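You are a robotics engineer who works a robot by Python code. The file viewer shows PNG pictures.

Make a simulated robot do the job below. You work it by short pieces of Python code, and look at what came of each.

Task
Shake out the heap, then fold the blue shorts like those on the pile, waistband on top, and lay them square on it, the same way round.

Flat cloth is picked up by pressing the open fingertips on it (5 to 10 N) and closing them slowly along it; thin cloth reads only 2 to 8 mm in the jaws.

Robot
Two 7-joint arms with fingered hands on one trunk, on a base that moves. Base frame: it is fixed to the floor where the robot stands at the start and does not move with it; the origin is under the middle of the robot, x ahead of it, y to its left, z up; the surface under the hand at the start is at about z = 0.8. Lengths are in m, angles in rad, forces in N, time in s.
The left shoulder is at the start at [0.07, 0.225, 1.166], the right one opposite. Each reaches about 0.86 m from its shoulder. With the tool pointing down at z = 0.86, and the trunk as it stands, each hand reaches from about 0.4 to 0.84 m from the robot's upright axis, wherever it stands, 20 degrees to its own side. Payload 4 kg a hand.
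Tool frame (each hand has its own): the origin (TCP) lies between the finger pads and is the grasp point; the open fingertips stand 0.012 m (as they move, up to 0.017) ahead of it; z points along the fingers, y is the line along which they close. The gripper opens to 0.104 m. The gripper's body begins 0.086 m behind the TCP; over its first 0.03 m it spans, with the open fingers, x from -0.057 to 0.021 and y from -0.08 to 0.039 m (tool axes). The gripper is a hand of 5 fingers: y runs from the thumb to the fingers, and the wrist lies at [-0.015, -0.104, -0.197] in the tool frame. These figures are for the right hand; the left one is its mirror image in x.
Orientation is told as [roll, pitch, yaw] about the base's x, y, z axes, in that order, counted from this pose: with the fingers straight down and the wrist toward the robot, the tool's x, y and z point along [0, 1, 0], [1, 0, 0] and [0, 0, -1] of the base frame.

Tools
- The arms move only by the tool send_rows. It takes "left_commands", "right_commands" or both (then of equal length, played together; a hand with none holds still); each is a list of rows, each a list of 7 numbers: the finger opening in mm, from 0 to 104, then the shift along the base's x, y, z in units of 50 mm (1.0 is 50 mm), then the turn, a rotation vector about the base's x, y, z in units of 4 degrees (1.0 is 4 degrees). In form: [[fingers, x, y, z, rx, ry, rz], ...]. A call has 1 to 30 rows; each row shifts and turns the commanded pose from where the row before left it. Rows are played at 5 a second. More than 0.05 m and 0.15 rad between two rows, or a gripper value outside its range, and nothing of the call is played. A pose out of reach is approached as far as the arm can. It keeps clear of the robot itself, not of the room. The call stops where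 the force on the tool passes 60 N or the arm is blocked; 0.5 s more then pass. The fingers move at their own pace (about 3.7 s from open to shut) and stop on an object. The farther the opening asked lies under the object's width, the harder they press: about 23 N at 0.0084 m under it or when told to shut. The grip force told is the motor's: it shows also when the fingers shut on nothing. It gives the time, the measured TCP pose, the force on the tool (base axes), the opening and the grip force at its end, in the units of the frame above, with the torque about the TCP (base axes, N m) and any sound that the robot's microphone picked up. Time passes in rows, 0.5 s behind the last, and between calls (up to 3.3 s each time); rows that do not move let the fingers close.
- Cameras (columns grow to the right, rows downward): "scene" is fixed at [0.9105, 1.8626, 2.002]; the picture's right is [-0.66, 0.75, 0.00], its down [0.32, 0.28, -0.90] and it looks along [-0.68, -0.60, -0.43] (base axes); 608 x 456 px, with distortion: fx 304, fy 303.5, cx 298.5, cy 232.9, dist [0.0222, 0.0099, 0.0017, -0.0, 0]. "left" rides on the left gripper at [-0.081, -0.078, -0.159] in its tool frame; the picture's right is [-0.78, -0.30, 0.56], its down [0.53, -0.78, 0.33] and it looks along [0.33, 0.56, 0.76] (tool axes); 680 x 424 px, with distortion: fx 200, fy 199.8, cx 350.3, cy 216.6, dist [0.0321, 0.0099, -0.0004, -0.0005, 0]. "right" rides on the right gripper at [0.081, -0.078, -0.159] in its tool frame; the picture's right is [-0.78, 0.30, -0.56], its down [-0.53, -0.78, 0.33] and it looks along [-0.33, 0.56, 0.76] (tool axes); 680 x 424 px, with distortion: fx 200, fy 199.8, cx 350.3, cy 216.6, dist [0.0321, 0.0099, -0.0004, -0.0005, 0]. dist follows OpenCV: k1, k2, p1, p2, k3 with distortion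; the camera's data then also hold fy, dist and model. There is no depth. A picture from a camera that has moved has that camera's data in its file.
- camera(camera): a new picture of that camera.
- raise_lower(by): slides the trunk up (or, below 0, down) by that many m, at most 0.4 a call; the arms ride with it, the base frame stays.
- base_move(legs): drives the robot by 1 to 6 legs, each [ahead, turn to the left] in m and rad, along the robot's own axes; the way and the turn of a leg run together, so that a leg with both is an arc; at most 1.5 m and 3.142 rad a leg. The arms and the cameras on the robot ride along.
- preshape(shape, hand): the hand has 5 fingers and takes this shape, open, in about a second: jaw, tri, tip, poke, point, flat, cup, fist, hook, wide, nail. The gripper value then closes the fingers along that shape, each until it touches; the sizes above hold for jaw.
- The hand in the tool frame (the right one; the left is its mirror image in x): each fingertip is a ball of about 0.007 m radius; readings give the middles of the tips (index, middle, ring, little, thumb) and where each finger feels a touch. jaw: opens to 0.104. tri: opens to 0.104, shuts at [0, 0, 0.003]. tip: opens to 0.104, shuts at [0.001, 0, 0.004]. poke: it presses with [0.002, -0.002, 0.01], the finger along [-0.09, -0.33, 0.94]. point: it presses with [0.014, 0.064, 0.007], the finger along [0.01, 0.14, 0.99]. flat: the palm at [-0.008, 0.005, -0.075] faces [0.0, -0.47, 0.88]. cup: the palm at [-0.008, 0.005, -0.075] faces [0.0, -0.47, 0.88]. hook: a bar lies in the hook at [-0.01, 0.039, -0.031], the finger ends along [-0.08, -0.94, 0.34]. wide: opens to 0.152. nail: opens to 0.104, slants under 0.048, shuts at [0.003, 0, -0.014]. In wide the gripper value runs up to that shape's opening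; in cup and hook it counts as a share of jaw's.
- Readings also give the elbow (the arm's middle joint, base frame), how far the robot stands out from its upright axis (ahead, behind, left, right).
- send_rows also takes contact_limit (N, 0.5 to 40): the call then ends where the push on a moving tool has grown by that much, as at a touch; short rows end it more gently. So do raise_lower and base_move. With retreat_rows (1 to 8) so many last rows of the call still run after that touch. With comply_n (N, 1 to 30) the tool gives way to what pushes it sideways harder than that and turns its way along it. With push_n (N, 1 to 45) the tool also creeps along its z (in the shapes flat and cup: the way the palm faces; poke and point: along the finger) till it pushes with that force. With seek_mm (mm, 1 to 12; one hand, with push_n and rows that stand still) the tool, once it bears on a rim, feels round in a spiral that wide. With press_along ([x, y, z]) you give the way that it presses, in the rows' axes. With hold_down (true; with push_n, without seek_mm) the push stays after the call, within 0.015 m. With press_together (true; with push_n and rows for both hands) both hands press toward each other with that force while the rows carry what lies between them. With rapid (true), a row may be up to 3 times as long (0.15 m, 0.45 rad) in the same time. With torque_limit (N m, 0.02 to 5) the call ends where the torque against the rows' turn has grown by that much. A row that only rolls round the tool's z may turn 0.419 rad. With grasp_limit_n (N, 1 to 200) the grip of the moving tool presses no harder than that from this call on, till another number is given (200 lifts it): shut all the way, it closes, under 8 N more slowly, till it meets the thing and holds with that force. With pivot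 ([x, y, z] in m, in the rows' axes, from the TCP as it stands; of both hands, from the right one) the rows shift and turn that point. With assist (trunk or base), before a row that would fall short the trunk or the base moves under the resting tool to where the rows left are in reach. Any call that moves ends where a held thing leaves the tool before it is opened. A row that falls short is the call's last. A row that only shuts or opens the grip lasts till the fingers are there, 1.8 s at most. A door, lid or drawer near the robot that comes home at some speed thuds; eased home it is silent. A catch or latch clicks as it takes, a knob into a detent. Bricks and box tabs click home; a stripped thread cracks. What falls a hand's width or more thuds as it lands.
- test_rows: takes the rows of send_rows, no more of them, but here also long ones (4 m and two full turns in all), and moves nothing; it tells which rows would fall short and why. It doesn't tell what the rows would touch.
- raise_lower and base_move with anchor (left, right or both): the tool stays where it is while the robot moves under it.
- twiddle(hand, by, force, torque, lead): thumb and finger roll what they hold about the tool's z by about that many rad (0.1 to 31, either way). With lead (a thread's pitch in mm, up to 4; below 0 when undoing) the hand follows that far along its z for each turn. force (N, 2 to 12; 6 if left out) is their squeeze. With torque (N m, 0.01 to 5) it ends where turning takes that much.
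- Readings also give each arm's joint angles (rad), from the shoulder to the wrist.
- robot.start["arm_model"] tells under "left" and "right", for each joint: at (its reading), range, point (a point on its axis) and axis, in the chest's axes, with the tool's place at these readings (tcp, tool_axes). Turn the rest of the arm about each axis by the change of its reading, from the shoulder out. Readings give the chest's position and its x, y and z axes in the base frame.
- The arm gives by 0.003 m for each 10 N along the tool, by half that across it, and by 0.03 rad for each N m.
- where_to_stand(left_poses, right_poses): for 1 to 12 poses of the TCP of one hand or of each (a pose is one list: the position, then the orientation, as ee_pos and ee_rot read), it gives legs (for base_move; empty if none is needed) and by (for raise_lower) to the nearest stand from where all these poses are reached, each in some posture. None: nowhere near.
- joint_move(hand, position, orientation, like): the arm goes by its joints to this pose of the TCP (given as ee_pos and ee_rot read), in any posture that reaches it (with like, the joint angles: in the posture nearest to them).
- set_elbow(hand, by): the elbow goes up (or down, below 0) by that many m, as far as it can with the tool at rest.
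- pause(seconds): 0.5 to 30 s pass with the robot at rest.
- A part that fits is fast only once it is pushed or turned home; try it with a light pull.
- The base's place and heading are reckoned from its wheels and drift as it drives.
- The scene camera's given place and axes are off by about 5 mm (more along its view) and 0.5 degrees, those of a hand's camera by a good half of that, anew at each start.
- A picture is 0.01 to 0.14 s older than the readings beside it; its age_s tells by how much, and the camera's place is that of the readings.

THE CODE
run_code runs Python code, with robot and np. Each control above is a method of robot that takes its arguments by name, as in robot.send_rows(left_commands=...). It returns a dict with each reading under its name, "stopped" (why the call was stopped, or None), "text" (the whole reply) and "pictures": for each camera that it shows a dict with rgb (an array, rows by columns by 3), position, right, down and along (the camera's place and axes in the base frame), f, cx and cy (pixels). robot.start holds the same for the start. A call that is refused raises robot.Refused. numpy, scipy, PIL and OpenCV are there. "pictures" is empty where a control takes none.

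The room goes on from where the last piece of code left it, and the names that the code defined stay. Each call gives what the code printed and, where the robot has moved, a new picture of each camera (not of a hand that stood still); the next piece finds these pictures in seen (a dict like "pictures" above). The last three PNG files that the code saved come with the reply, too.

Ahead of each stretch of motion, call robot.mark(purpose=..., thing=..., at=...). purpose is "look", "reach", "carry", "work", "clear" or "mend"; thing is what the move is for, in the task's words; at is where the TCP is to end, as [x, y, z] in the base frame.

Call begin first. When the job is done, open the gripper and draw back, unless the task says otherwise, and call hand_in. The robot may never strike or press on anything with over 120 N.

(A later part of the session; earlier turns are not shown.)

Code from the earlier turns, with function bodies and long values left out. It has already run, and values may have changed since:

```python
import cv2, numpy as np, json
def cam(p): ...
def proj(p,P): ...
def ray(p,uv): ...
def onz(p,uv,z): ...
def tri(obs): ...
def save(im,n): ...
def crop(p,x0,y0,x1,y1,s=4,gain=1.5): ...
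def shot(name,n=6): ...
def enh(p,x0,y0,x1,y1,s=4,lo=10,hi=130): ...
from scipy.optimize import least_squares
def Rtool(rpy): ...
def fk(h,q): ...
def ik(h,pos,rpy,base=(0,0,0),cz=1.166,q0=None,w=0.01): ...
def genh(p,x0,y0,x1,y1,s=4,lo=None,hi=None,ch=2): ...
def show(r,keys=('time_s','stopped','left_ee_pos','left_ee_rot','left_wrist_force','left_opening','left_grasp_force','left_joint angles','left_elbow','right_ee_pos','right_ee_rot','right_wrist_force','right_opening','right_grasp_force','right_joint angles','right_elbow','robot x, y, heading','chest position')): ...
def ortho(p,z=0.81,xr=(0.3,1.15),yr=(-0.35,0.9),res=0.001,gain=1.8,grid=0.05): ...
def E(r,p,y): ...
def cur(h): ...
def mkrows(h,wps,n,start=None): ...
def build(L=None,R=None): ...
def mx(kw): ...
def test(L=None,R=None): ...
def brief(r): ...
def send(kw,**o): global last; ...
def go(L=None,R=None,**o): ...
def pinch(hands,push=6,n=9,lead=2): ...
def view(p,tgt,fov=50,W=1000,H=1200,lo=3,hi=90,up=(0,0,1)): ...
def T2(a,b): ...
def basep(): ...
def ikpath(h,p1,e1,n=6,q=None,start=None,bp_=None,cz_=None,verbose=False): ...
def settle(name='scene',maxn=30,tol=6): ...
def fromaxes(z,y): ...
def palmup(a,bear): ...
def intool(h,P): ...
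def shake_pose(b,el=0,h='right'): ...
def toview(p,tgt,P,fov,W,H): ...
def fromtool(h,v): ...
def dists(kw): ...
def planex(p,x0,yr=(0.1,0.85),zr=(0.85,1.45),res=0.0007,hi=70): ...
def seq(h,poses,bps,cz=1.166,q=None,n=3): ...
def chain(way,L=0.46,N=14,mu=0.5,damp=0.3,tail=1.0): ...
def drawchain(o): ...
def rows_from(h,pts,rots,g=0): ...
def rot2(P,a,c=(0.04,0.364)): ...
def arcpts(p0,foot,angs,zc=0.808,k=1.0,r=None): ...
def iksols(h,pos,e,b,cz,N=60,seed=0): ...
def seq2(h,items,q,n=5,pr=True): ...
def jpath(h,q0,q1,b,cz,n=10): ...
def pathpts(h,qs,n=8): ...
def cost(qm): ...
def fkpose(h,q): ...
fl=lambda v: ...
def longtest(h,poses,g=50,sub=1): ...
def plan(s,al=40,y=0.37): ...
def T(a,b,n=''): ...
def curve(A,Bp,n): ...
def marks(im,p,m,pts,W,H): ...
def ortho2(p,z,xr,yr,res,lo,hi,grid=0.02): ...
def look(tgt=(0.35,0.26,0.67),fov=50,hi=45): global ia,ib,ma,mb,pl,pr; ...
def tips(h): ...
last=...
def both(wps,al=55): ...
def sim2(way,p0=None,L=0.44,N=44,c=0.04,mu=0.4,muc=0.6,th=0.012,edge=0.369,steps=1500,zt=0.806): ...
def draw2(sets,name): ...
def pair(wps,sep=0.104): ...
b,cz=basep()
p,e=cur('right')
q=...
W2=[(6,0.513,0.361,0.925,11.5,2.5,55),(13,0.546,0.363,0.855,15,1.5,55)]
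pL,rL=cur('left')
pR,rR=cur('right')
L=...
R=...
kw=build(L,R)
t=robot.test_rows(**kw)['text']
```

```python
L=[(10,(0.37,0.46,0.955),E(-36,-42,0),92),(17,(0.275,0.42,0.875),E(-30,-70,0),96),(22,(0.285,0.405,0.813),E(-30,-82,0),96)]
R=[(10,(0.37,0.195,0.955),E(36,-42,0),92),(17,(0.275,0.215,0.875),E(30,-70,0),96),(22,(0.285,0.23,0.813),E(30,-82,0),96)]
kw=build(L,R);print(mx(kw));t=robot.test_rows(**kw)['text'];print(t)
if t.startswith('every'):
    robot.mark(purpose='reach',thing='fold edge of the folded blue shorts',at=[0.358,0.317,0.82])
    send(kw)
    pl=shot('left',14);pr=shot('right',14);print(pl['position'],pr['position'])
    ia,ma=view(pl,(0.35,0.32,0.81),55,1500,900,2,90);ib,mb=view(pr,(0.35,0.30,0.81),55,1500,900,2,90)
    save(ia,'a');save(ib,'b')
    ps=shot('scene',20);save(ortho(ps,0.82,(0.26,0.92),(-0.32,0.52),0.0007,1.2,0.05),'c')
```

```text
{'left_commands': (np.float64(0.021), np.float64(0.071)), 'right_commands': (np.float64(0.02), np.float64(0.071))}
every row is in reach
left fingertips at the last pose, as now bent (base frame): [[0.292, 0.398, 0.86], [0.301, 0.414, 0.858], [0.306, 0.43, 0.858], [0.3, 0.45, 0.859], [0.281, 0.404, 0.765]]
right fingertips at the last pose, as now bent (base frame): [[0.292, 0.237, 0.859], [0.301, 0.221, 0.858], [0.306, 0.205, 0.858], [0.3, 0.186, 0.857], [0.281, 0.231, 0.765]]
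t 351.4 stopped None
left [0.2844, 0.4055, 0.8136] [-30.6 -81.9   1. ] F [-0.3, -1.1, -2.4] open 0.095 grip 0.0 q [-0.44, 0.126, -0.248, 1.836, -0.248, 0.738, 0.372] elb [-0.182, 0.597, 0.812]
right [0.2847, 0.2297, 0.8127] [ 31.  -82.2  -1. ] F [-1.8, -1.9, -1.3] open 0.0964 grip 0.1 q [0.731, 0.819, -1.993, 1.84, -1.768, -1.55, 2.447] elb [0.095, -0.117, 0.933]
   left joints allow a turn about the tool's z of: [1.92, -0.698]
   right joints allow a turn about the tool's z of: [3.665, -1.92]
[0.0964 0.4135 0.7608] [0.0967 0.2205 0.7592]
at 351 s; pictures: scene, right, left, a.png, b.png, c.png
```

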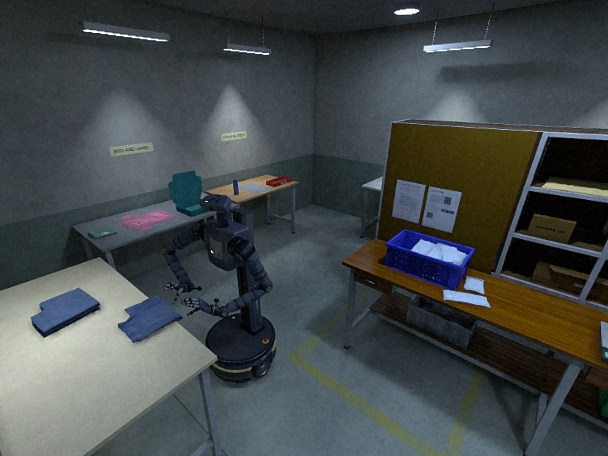

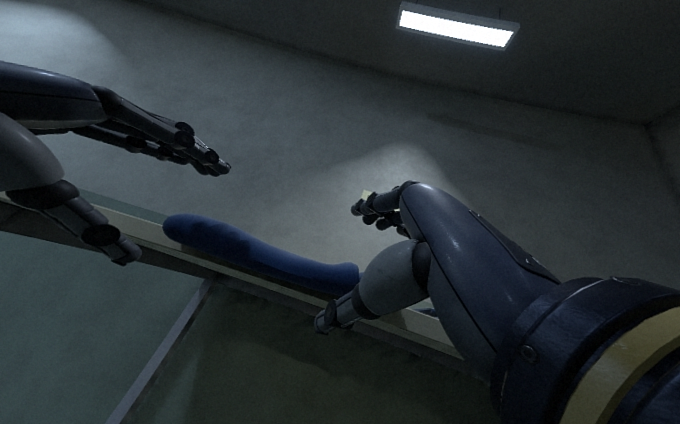

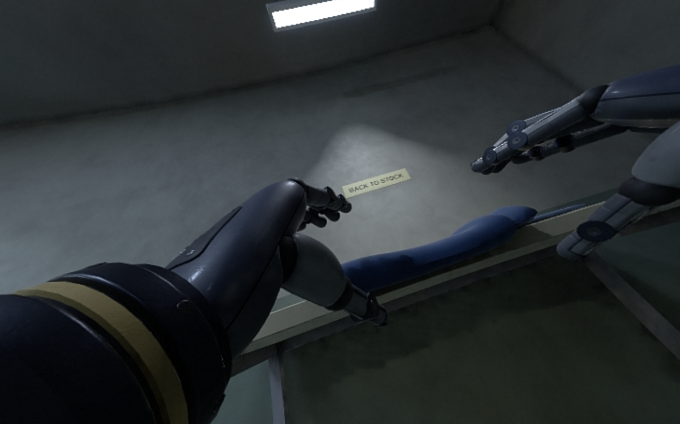

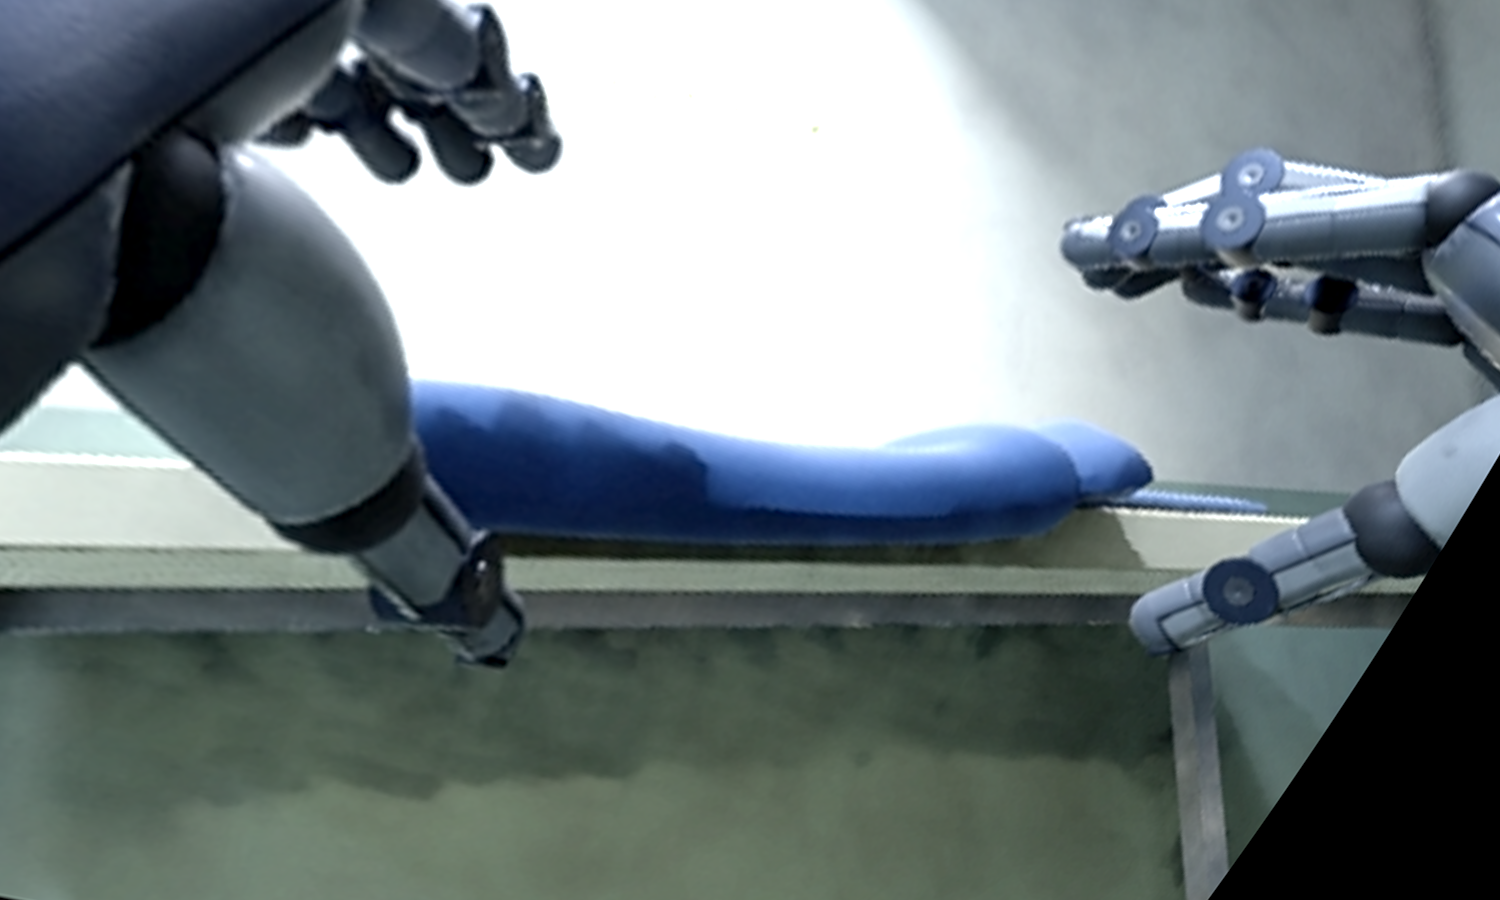

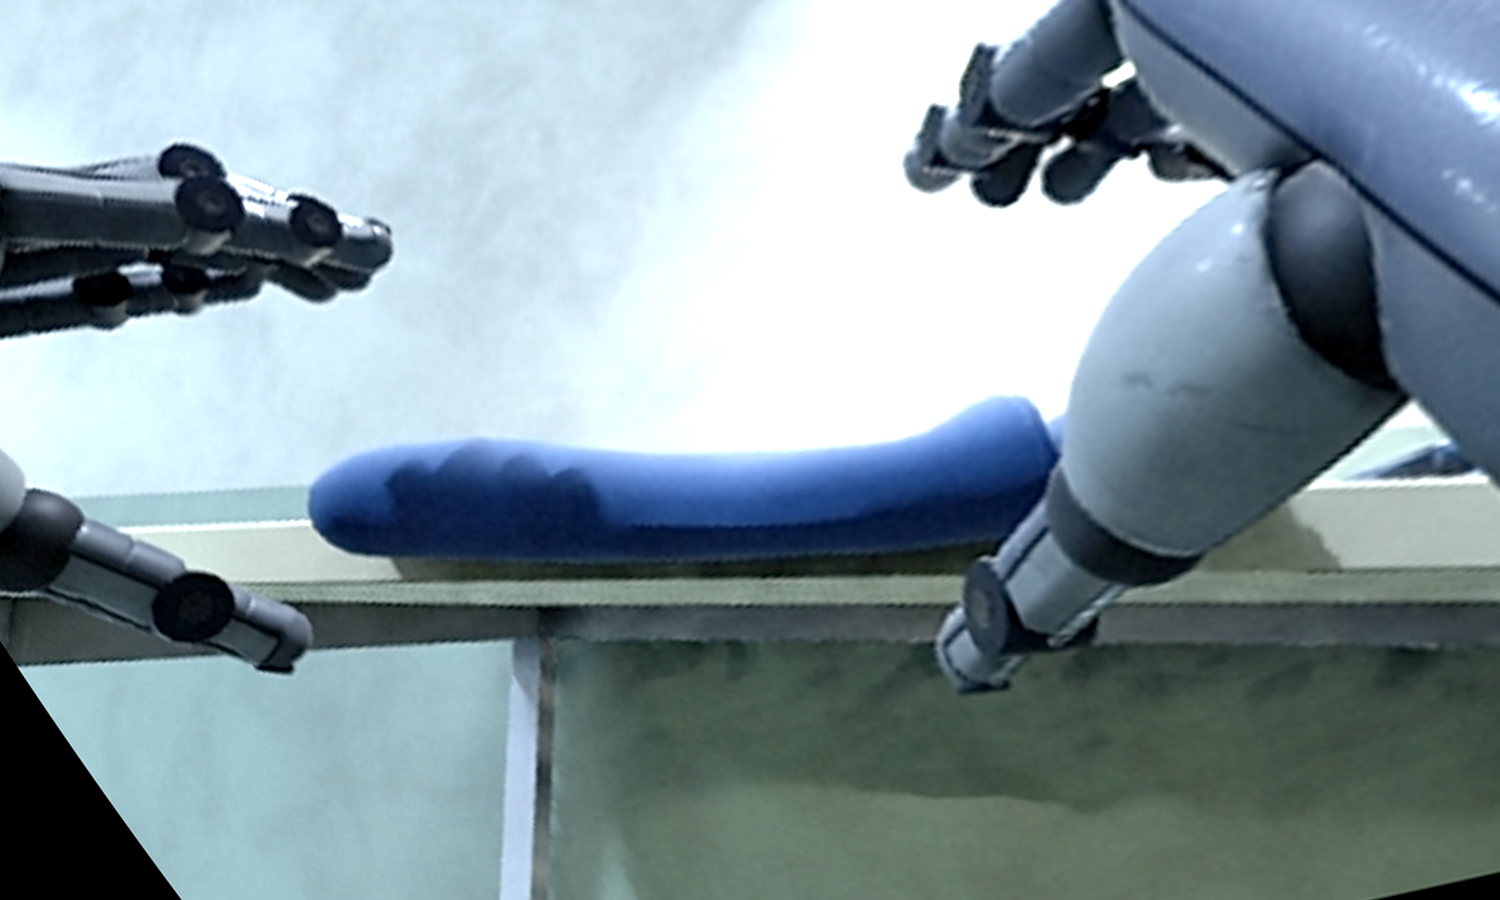

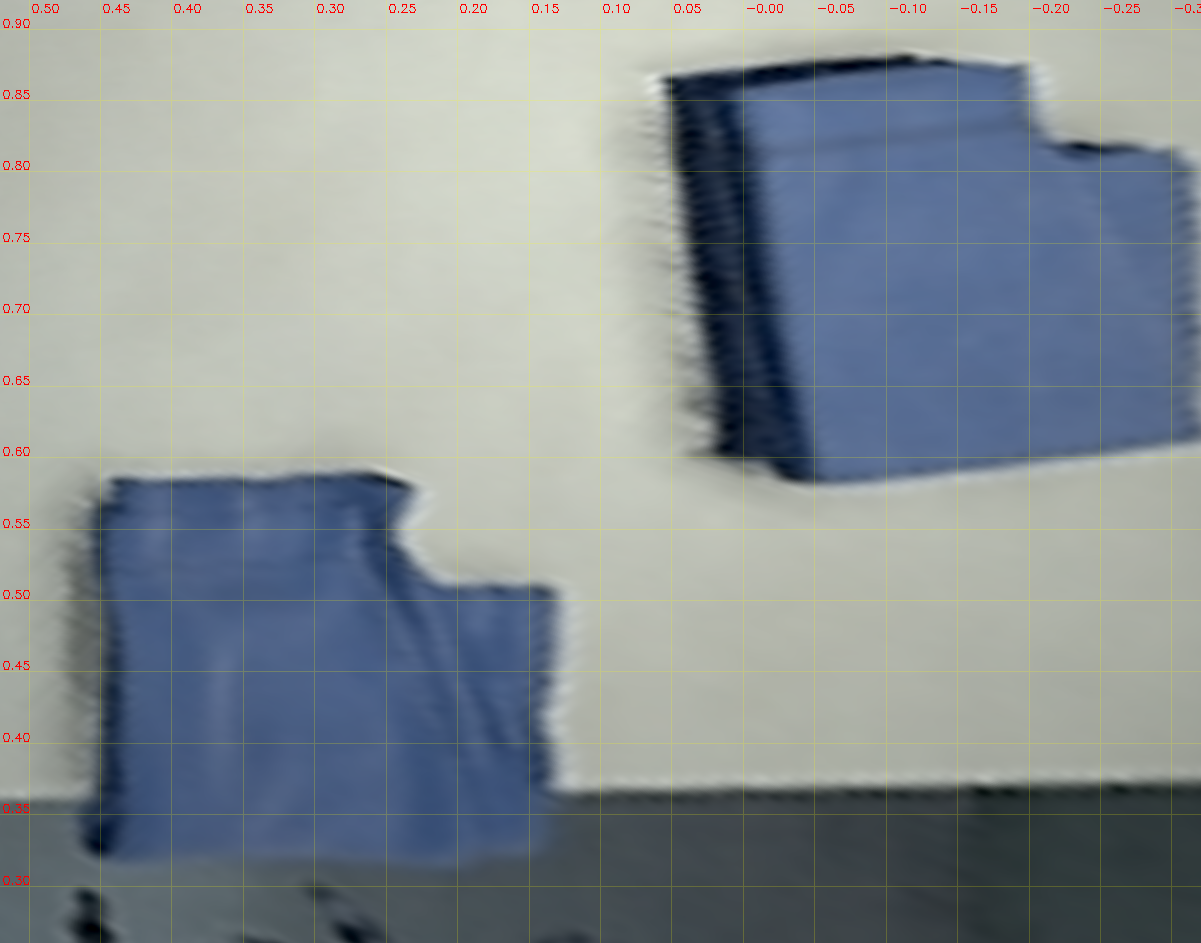

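```python
save(np.vstack([planex(pl,0.342,(0.1,0.5),(0.74,0.89),0.0003,90),planex(pr,0.342,(0.1,0.5),(0.74,0.89),0.0003,90)]),'a')
T((1080,480),(1058,455),'outer half end');T((990,425),(1010,397),'hump')
```

```text
outer half end [0.3276 0.2105 0.8011] err 0.0017
hump [0.3604 0.2215 0.8255] err 0.0019
at 351 s; pictures: a.png
```

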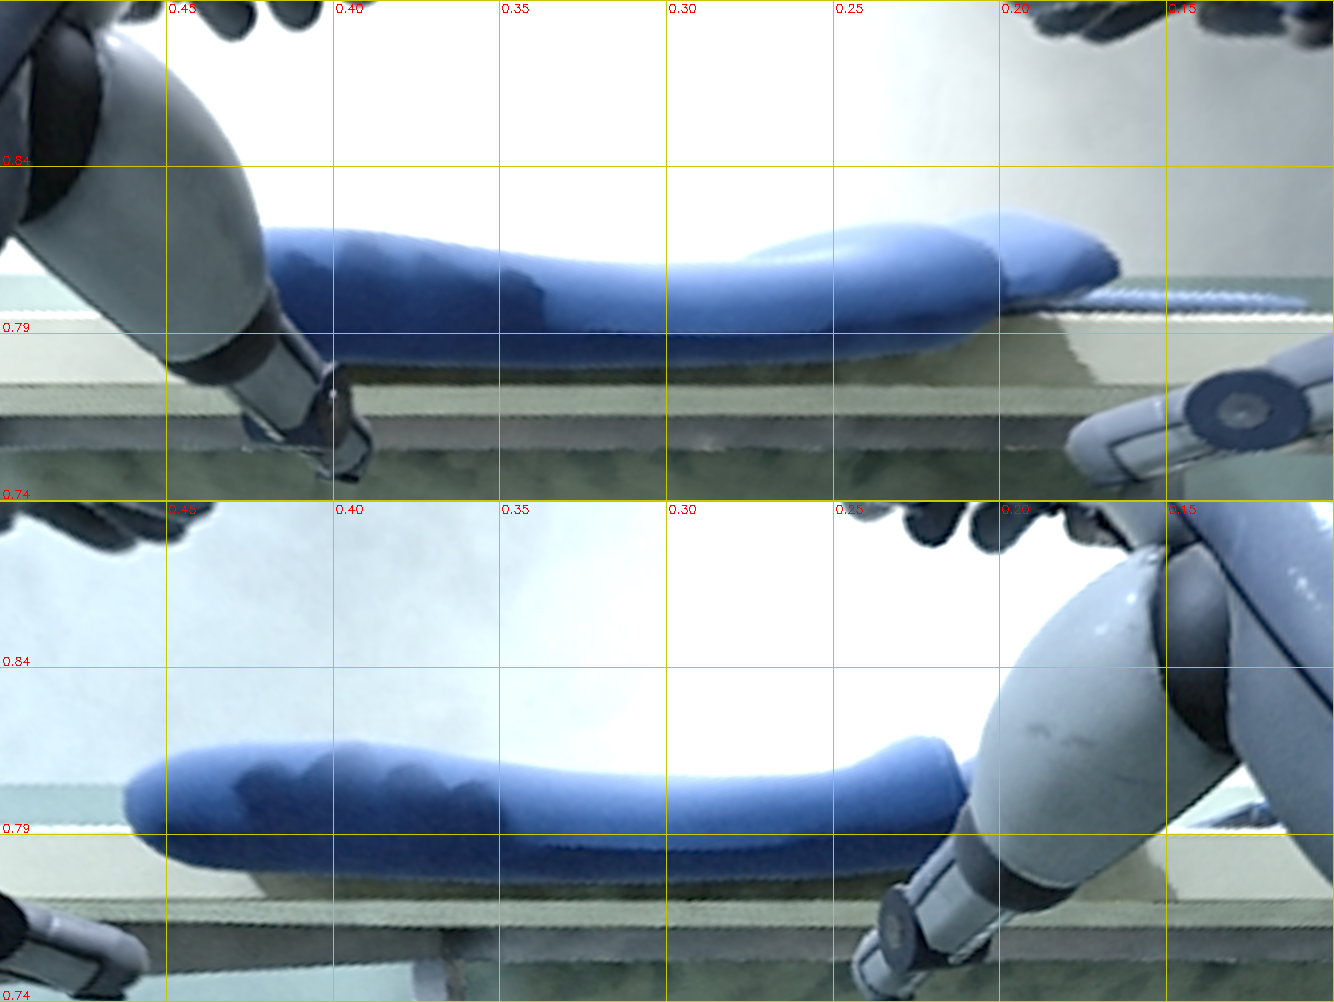

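```python
L=[(7,(0.356,0.397,0.812),None,92)];R=[(7,(0.360,0.233,0.812),None,92)]
kw=build(L,R);t=robot.test_rows(**kw)['text'];print(t)
if t.startswith('every'):
    robot.mark(purpose='reach',thing='fold edge of the folded blue shorts',at=[0.358,0.315,0.815])
    go([(7,(0.356,0.397,0.812),None,92),(24,(0.357,0.397,0.816),None,0),(26,None,None,0)],[(7,(0.360,0.233,0.812),None,92),(24,(0.361,0.233,0.816),None,0),(26,None,None,0)])
    pl=shot('left',14);pr=shot('right',14);print(tips('left'),tips('right'))
    ia,ma=view(pl,(0.35,0.30,0.81),50,1500,900,2,90);ib,mb=view(pr,(0.35,0.33,0.81),50,1500,900,2,90)
    save(ia,'a');save(ib,'b')
    ps=shot('scene',20);save(view(ps,(0.42,0.3,0.82),12,1200,900,5,160)[0],'c')
```

```text
every row is in reach
left fingertips at the last pose, as now bent (base frame): [[0.365, 0.39, 0.866], [0.373, 0.404, 0.865], [0.378, 0.421, 0.864], [0.37, 0.443, 0.864], [0.352, 0.395, 0.756]]
right fingertips at the last pose, as now bent (base frame): [[0.369, 0.24, 0.866], [0.377, 0.226, 0.864], [0.383, 0.21, 0.866], [0.374, 0.188, 0.863], [0.356, 0.235, 0.757]]
t 359.7 stopped None
left [0.3582, 0.3969, 0.815] [-30.7 -81.9   1. ] F [-1.3, -0.8, -3.2] open 0.0102 grip 23.0 q [-0.213, 0.131, -0.295, 1.693, -0.173, 0.661, 0.353] elb [-0.111, 0.598, 0.792]
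right [0.3612, 0.2334, 0.8163] [ 30.7 -82.2  -0.7] F [-3.0, -1.8, -2.1] open 0.0116 grip 23.3 q [0.833, 0.759, -1.936, 1.7, -1.665, -1.459, 2.573] elb [0.124, -0.102, 0.941]
   left joints allow a turn about the tool's z of: [3.142, -0.698]
   right joints allow a turn about the tool's z of: [3.665, -3.142]
[[0.361 0.389 0.829]
 [0.369 0.405 0.826]
 [0.374 0.42  0.822]
 [0.371 0.441 0.823]
 [0.357 0.394 0.81 ]] [[0.364 0.239 0.831]
 [0.371 0.225 0.829]
 [0.377 0.21  0.824]
 [0.373 0.191 0.827]
 [0.36  0.234 0.811]]
at 360 s; pictures: scene, right, left, a.png, b.png, c.png
```

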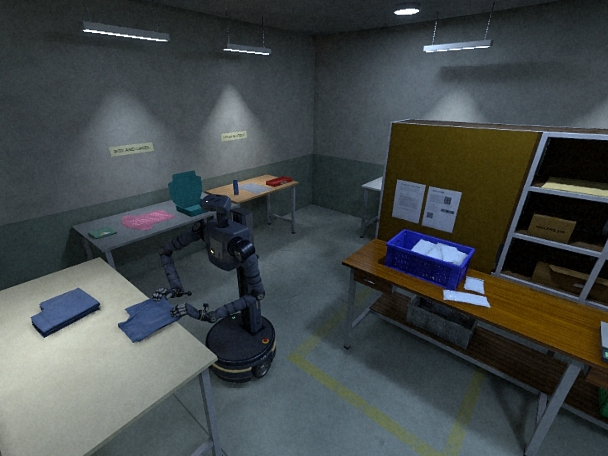

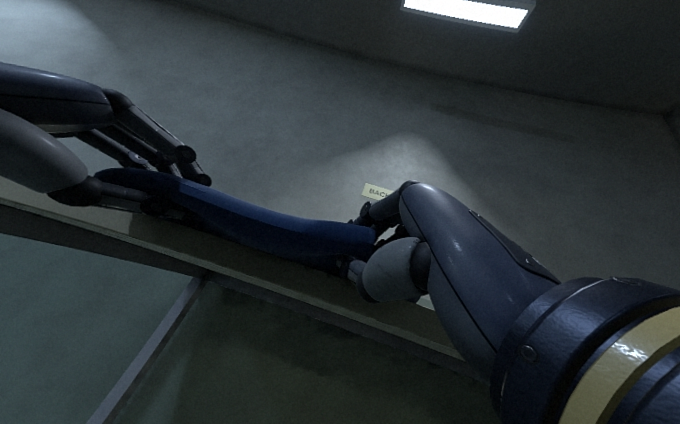

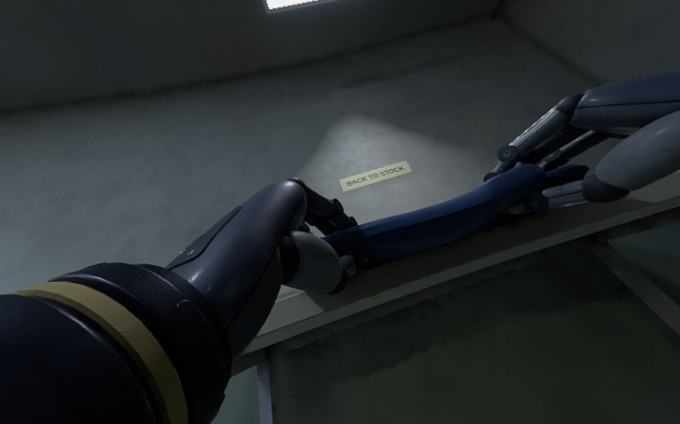

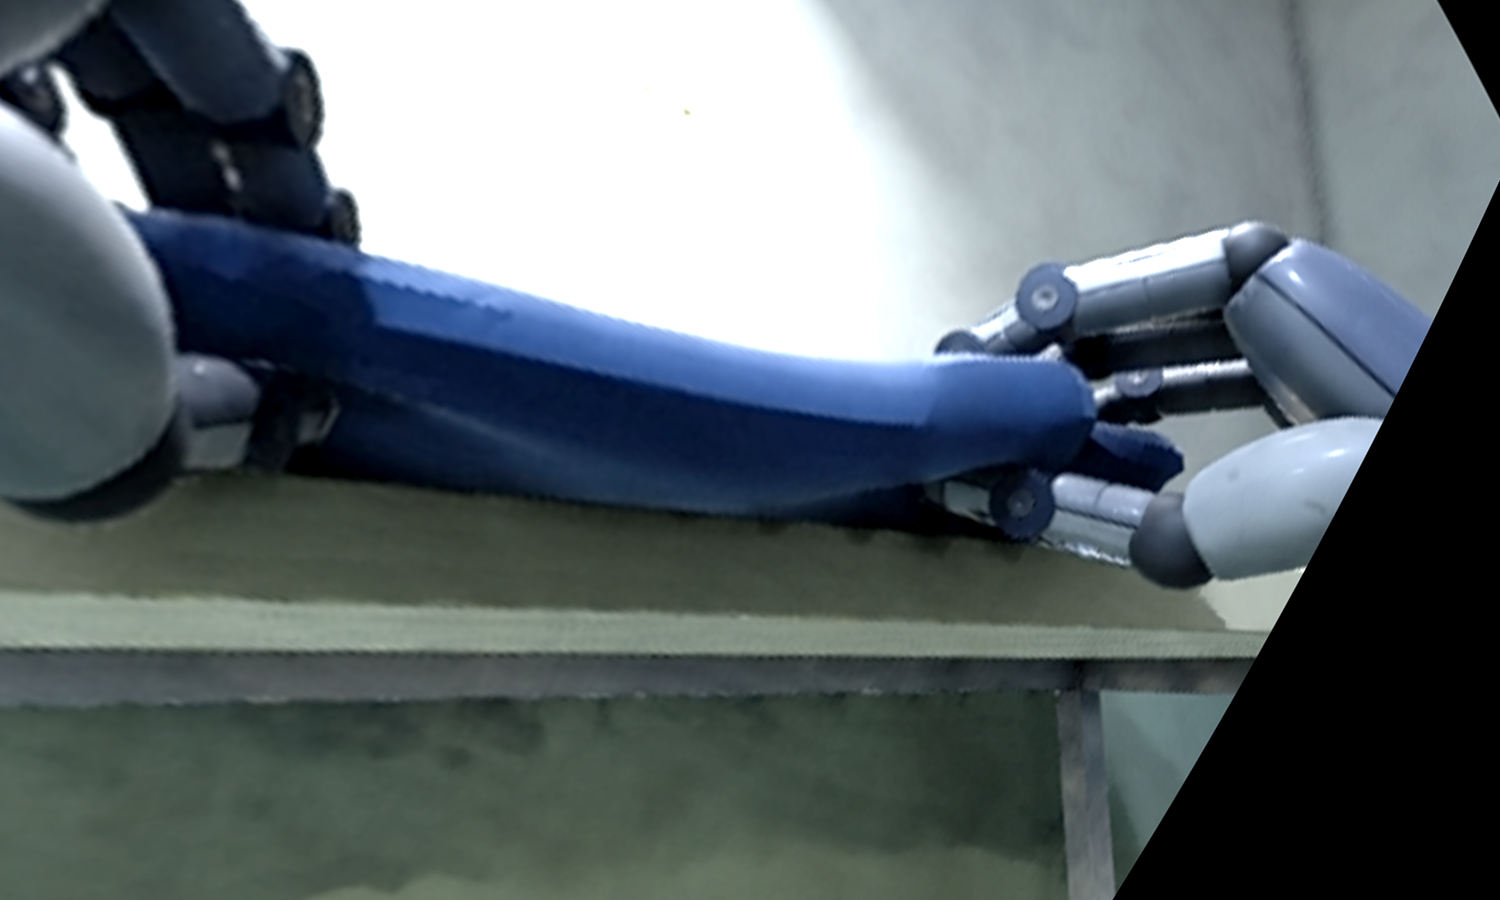

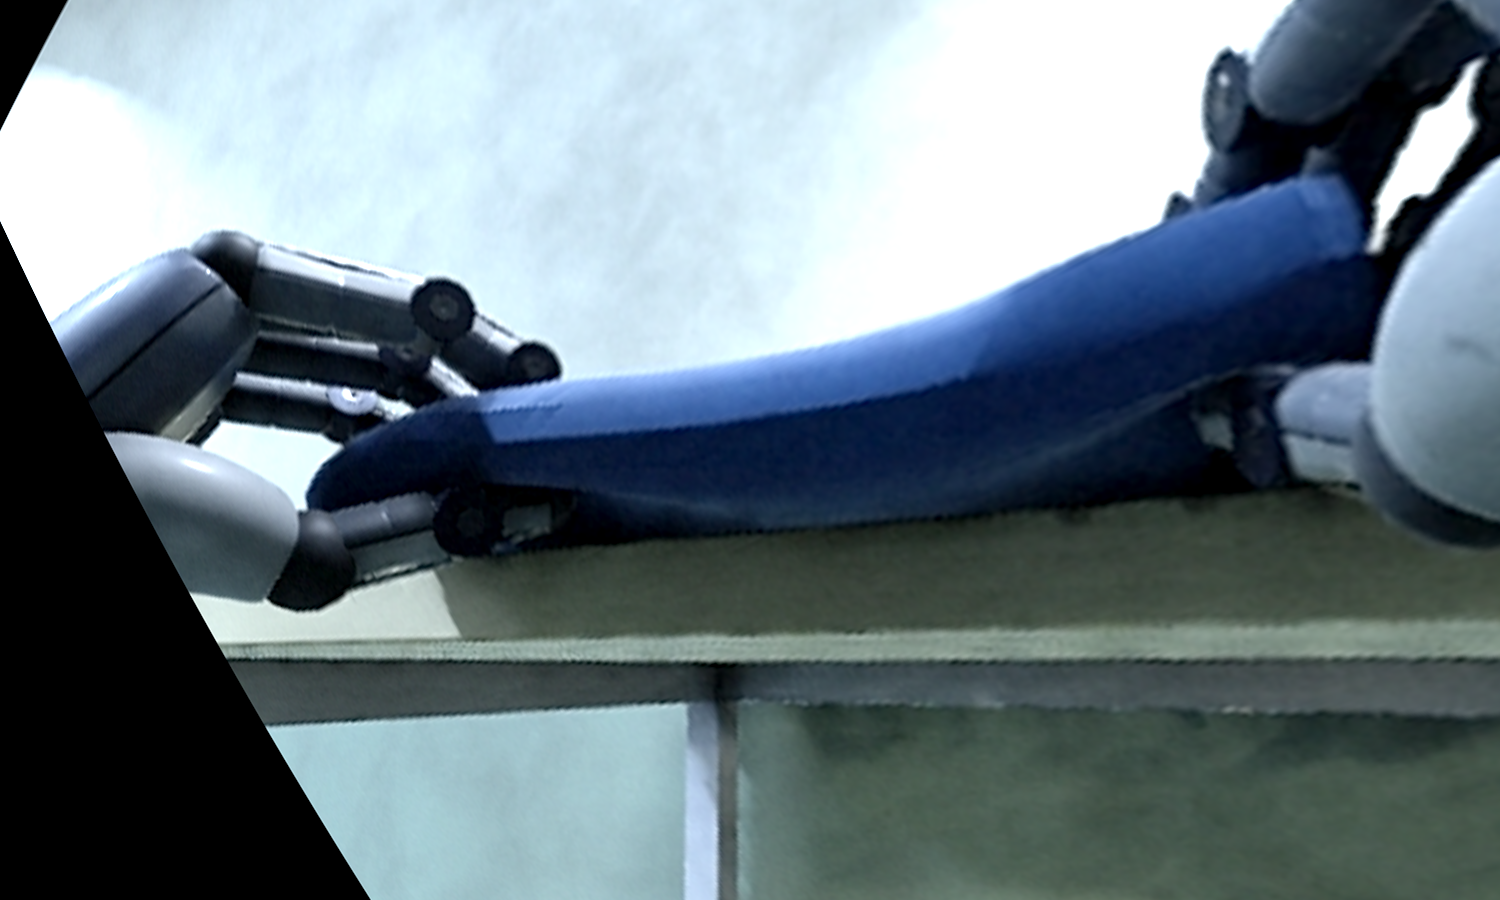

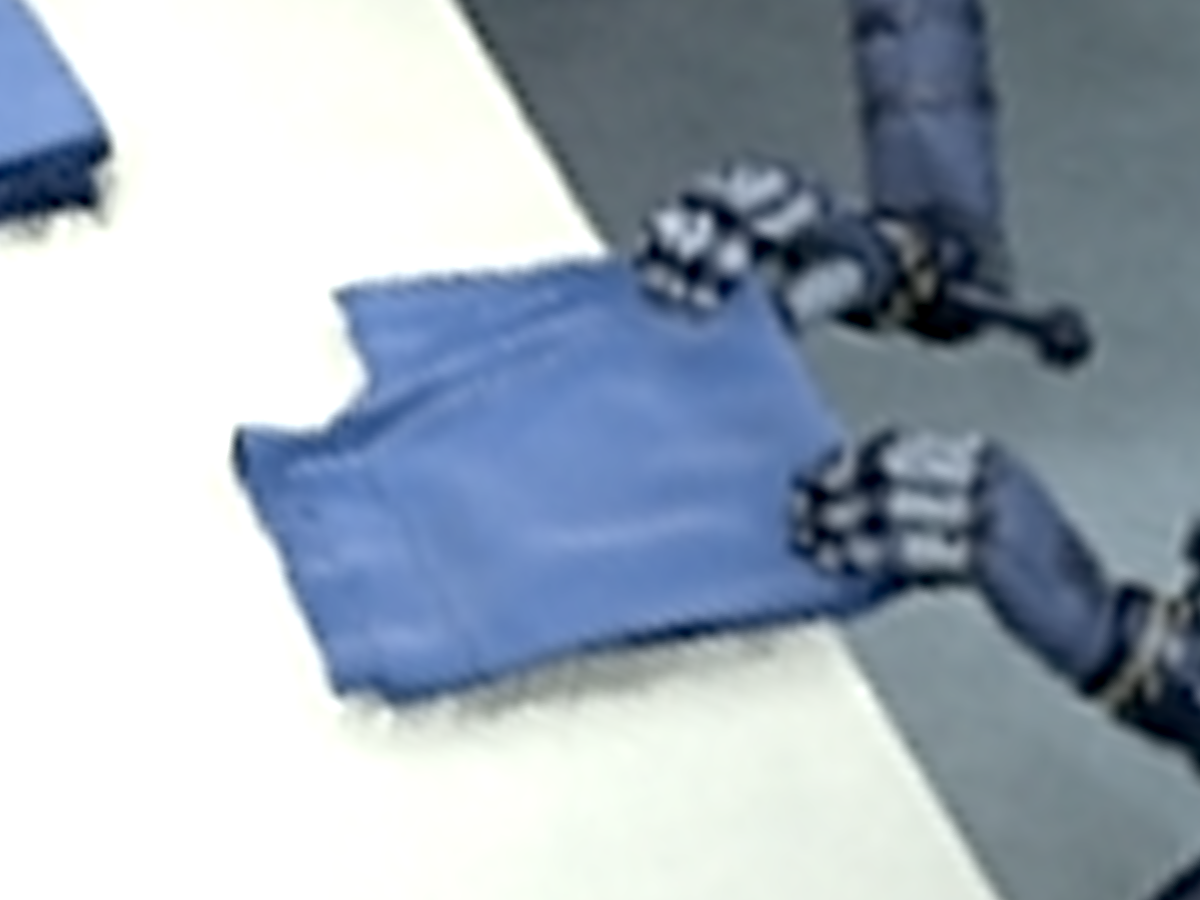

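```python
def pair2(wps,sep=0.166,al=30):
    return pair([(n,x,y,z,th,yaw,al) for n,x,y,z,th,yaw in wps],sep)
L,R=pair2([(5,0.365,0.315,0.865,-76,0),(11,0.40,0.315,0.935,-56,0),(17,0.45,0.315,0.995,-35,0)])
kw=build(L,R);print(mx(kw),dists(kw));t=robot.test_rows(**kw)['text'];print(t.split('\n')[0])
if t.startswith('every'):
    robot.mark(purpose='carry',thing='folded blue shorts to the pile',at=[0.45,0.315,1.135])
    send(kw)
    if last['stopped'] is None: last=robot.raise_lower(by=0.14);brief(last)
    pl=shot('left',8);pr=shot('right',8);ps=shot('scene',16)
    save(enh(pl,0,0,680,424,2,3,130),'a');save(enh(pr,0,0,680,424,2,3,130),'b')
    save(view(ps,(0.5,0.25,0.98),18,1200,1000,5,150)[0],'c')
```

```text
{'left_commands': (np.float64(0.015), np.float64(0.061)), 'right_commands': (np.float64(0.015), np.float64(0.061))} [0.1639 0.1644 0.1651 0.1656 0.166  0.166  0.166  0.166  0.166  0.166  0.166  0.166  0.166  0.166  0.166  0.166  0.166 ]
every row is in reach
t 363.8 stopped None
left [0.4495, 0.3978, 0.9956] [-30.2 -35.2  -0.1] F [-0.8, -1.4, -1.1] open 0.0066 grip 23.1 q [0.492, 0.293, -0.377, 2.162, 0.311, -1.117, 0.679] elb [0.107, 0.65, 0.844]
right [0.4507, 0.2324, 0.9945] [ 29.8 -35.1   0.2] F [-1.1, -2.2, -1.7] open 0.0109 grip 22.8 q [1.611, 0.997, -1.782, 2.175, 0.072, -0.749, 1.997] elb [0.137, -0.155, 1.119]
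   left joints allow a turn about the tool's z of: [4.014, -1.047]
   right joints allow a turn about the tool's z of: [1.92, -5.76]
t 366.3 stopped None
left [0.4506, 0.3975, 1.1343] [-30.2 -35.2  -0.1] F [2.9, -1.3, -1.2] open 0.0066 grip 22.9 q [0.49, 0.29, -0.375, 2.159, 0.309, -1.115, 0.674] elb [0.106, 0.649, 0.983]
right [0.4513, 0.2318, 1.1342] [ 29.8 -35.2   0.2] F [1.4, -0.6, -2.9] open 0.0109 grip 22.6 q [1.628, 0.997, -1.803, 2.175, 0.065, -0.749, 2.012] elb [0.138, -0.155, 1.262]
at 368 s; pictures: scene, right, left, a.png, b.png, c.png
```

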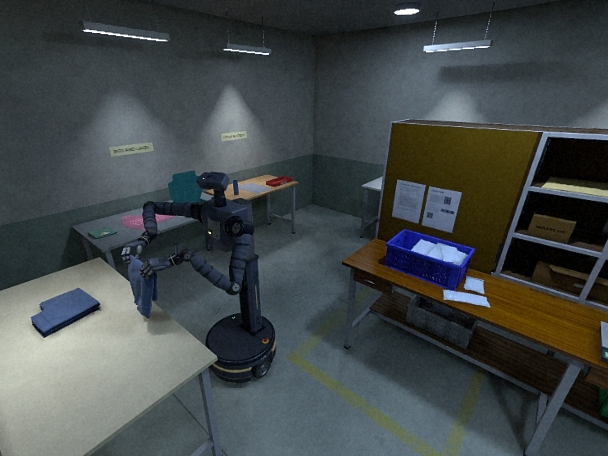

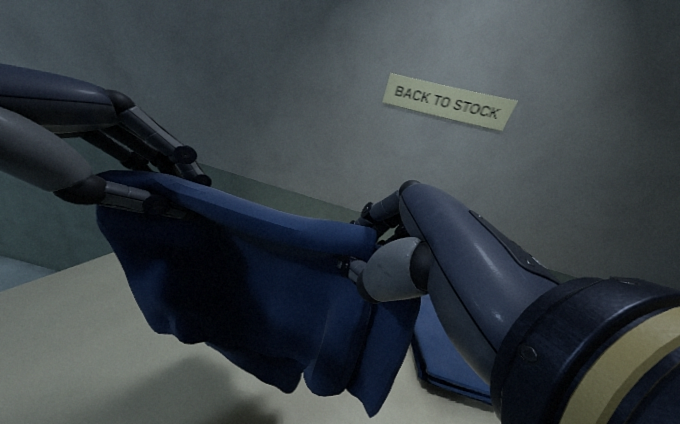

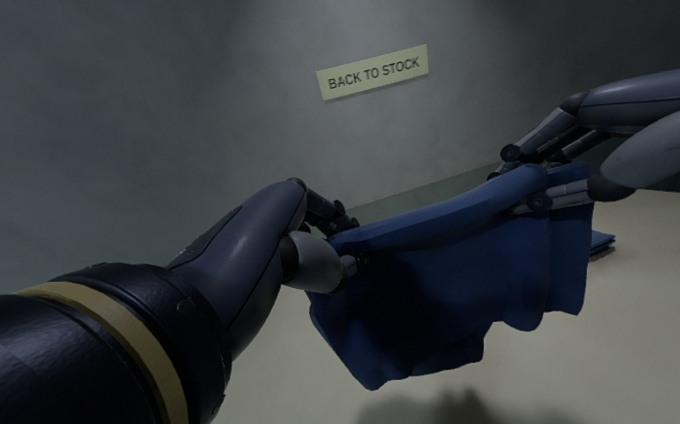

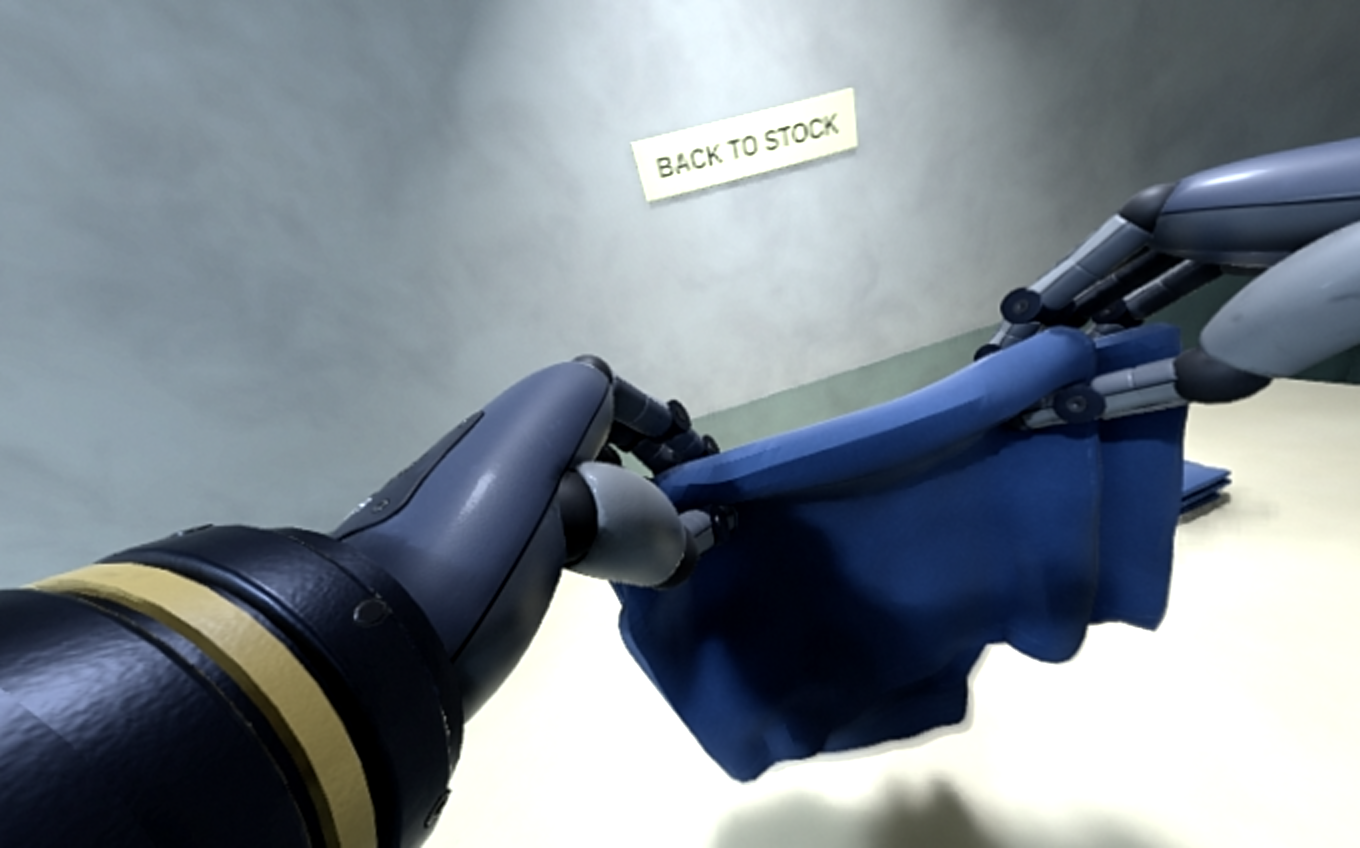

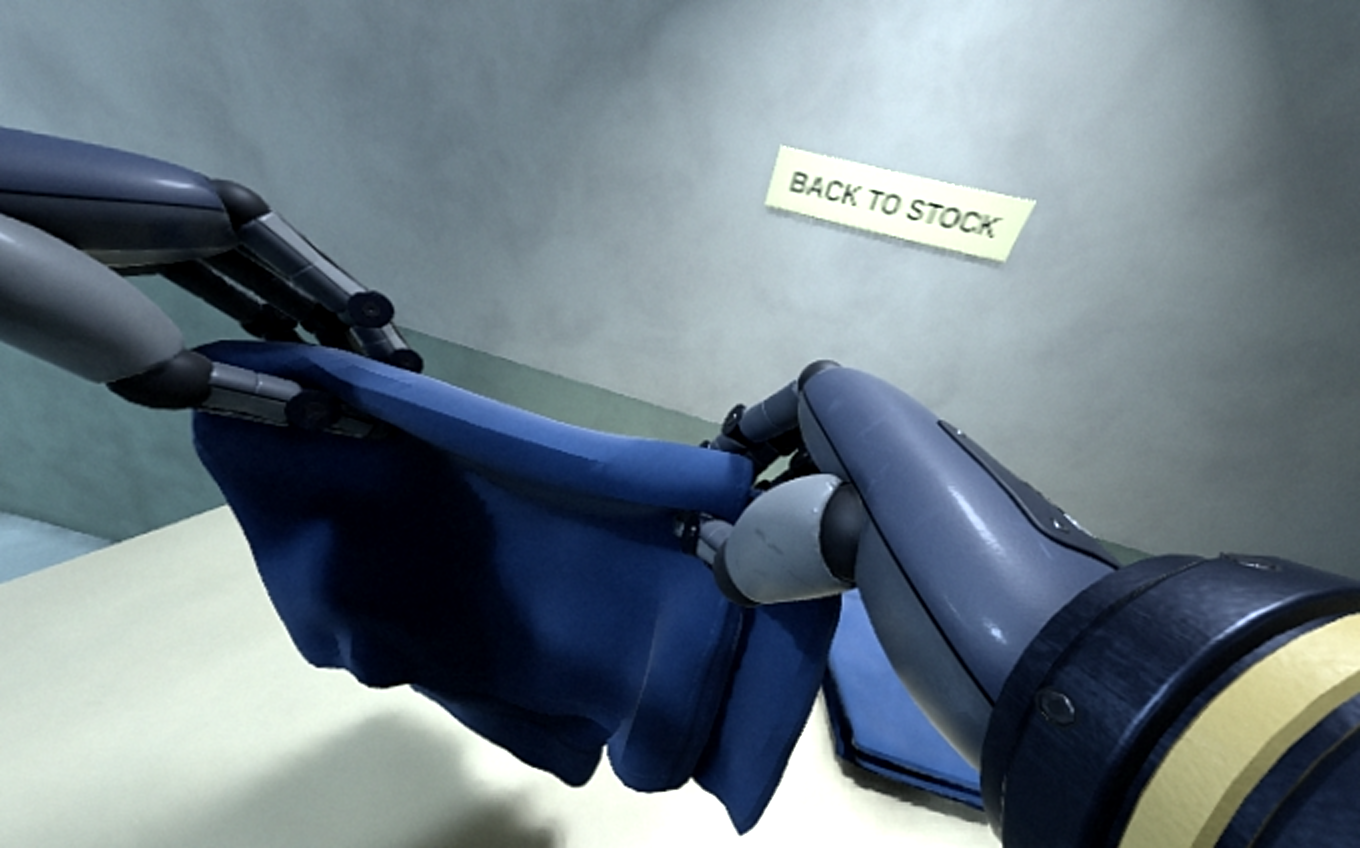

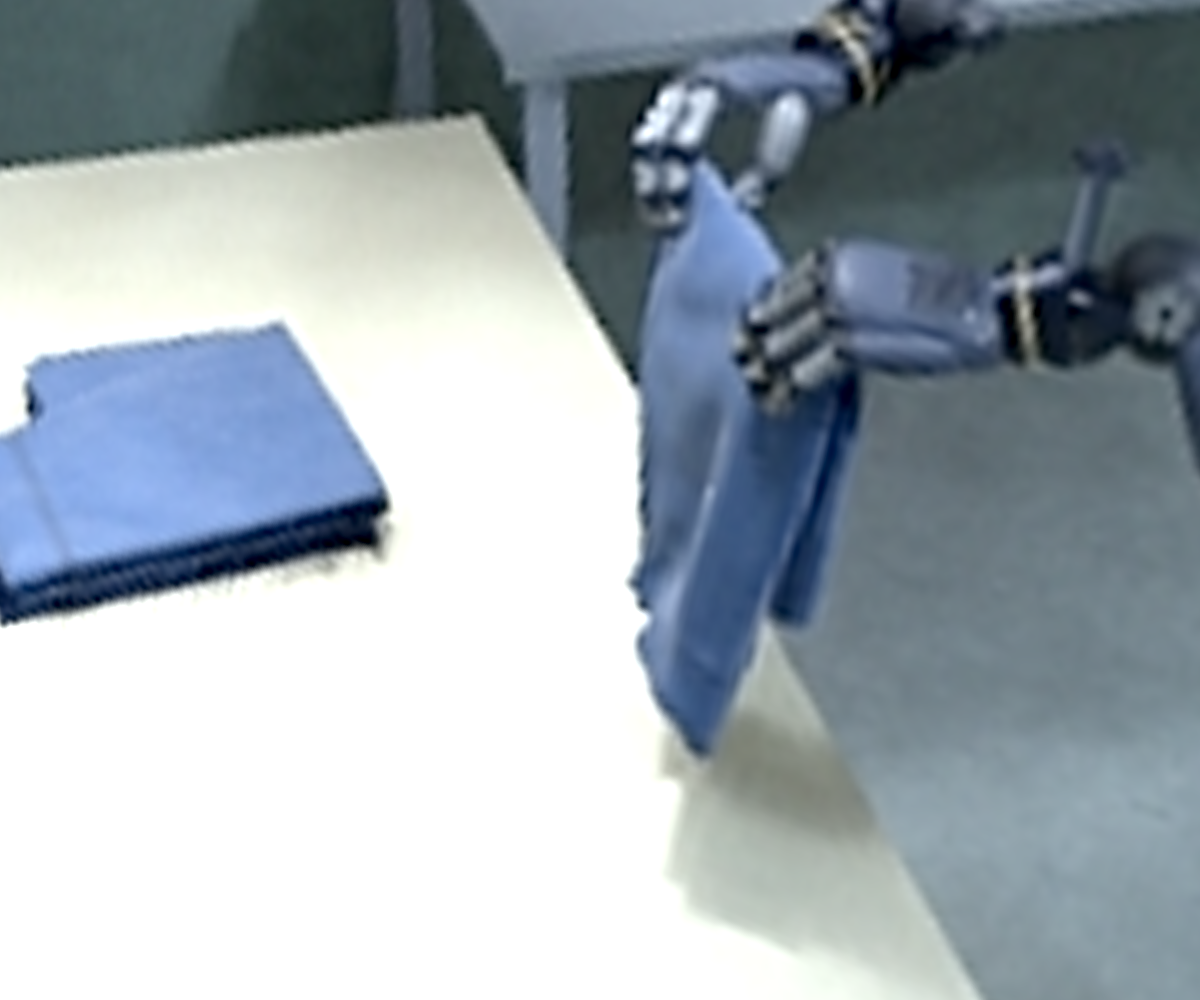

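```python
pl=shot('left',12);pr=shot('right',12)
for nm,a,b in (('rim left',(745,780),(320,665)),('rim right',(965,720),(585,783)),('hem outer',(1160,628),(745,833)),('hem lower leg',(1060,662),(660,790))):
    P,e=tri([(pl,np.array(a)/2),(pr,np.array(b)/2)]);print(nm,np.round(P,3),round(e[0],4))
def drive(legs,p):
    x,y,h=p
    for a,t in legs:
        if abs(t)<1e-6: x+=a*np.cos(h);y+=a*np.sin(h)
        else: x+=a/t*(np.sin(h+t)-np.sin(h));y-=a/t*(np.cos(h+t)-np.cos(h))
        h+=t
    return np.array([x,y,h])
p0=np.array(last['robot x, y, heading']);print(p0)
r=least_squares(lambda v:(drive([(0.07,v[0]),(v[1],0),(0.07,-v[0])],p0)-[0.075,-0.075,0])[:2],[-1.2,0.35]);print(r.x)
legs=[[0.07,float(r.x[0])],[float(r.x[1]),0.0],[0.07,float(-r.x[0])]]
# sign corners as landmarks, for checking the odometry afterwards
pl_pre,pr_pre=pl,pr
print(robot.where_to_stand(left_poses=[[0.88,0.012,1.10]+fl(E(-30,-45,7).as_euler('xyz')),[0.64,-0.02,0.875]+fl(E(-30,-52,7).as_euler('xyz'))],right_poses=[[0.90,-0.153,1.10]+fl(E(30,-45,7).as_euler('xyz')),[0.66,-0.185,0.875]+fl(E(30,-52,7).as_euler('xyz'))])['text'])
for h,s in (('left',1),('right',-1)):
    B=(0.075,-0.075,0);cz=1.256
    seq2(h,[((0.655,-0.096+s*0.083,1.135),E(-s*30,-35,0),B,cz),((0.89-s*0.01,-0.07+s*0.083,1.11),E(-s*30,-45,7),B,cz),((0.65-s*0.01,-0.10+s*0.083,0.875),E(-s*30,-52,7),B,cz),((0.55-s*0.01,-0.11+s*0.1,0.87),E(-s*30,-50,7),B,cz)],last[h+'_joint angles'])
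```

```text
rim left [0.432 0.42  0.966] 0.0028
rim right [0.466 0.254 0.882] 0.0013
hem outer [0.429 0.157 0.971] 0.0024
hem lower leg [0.443 0.204 0.947] 0.0013
[-0.1303  0.3352 -0.    ]
[-1.2774  0.3471]
legs: [[0.0, -0.785], [0.4243, 0.0], [0.0, 0.785]]
by: 0.0
left [ 0.66 -0.01  1.14] [ 0.49  0.29 -0.37  2.16  0.31 -1.12  0.68] err 0.000 jump 0.01 elb [0.31 0.24 0.98] wr [0.48 0.1  1.21]
left [0.88 0.01 1.11] [ 0.84  0.16 -0.42  1.23  0.29 -0.46  0.51] err 0.000 jump 0.23 elb [0.4  0.2  1.05] wr [0.68 0.1  1.15]
left [ 0.64 -0.02  0.88] [-0.08  0.04 -0.28  1.62 -0.06  0.09  0.39] err 0.000 jump 0.21 elb [0.14 0.16 0.93] wr [0.43 0.07 0.89]
left [ 0.54 -0.01  0.87] [-0.38  0.06 -0.28  1.86 -0.08  0.11  0.36] err 0.000 jump 0.06 elb [0.04 0.16 0.94] wr [0.34 0.08 0.89]
right [ 0.66 -0.18  1.14] [ 1.63  0.99 -1.8   2.17  0.07 -0.75  2.01] err 0.000 jump 0.01 elb [ 0.34 -0.57  1.26] wr [ 0.48 -0.29  1.21]
right [ 0.9  -0.15  1.11] [ 1.29  0.42 -1.34  0.93 -0.33  0.04  1.99] err 0.000 jump 0.35 elb [ 0.44 -0.42  1.18] wr [ 0.73 -0.29  1.15]
right [ 0.66 -0.18  0.88] [ 0.07  0.31 -0.32  1.5  -0.74  0.29  1.37] err 0.000 jump 0.28 elb [ 0.19 -0.4   0.94] wr [ 0.48 -0.32  0.89]
right [ 0.56 -0.21  0.87] [-0.25  0.4  -0.22  1.78 -0.72  0.29  1.35] err 0.000 jump 0.07 elb [ 0.09 -0.42  0.95] wr [ 0.38 -0.34  0.89]
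at 368 s; pictures: scene
```

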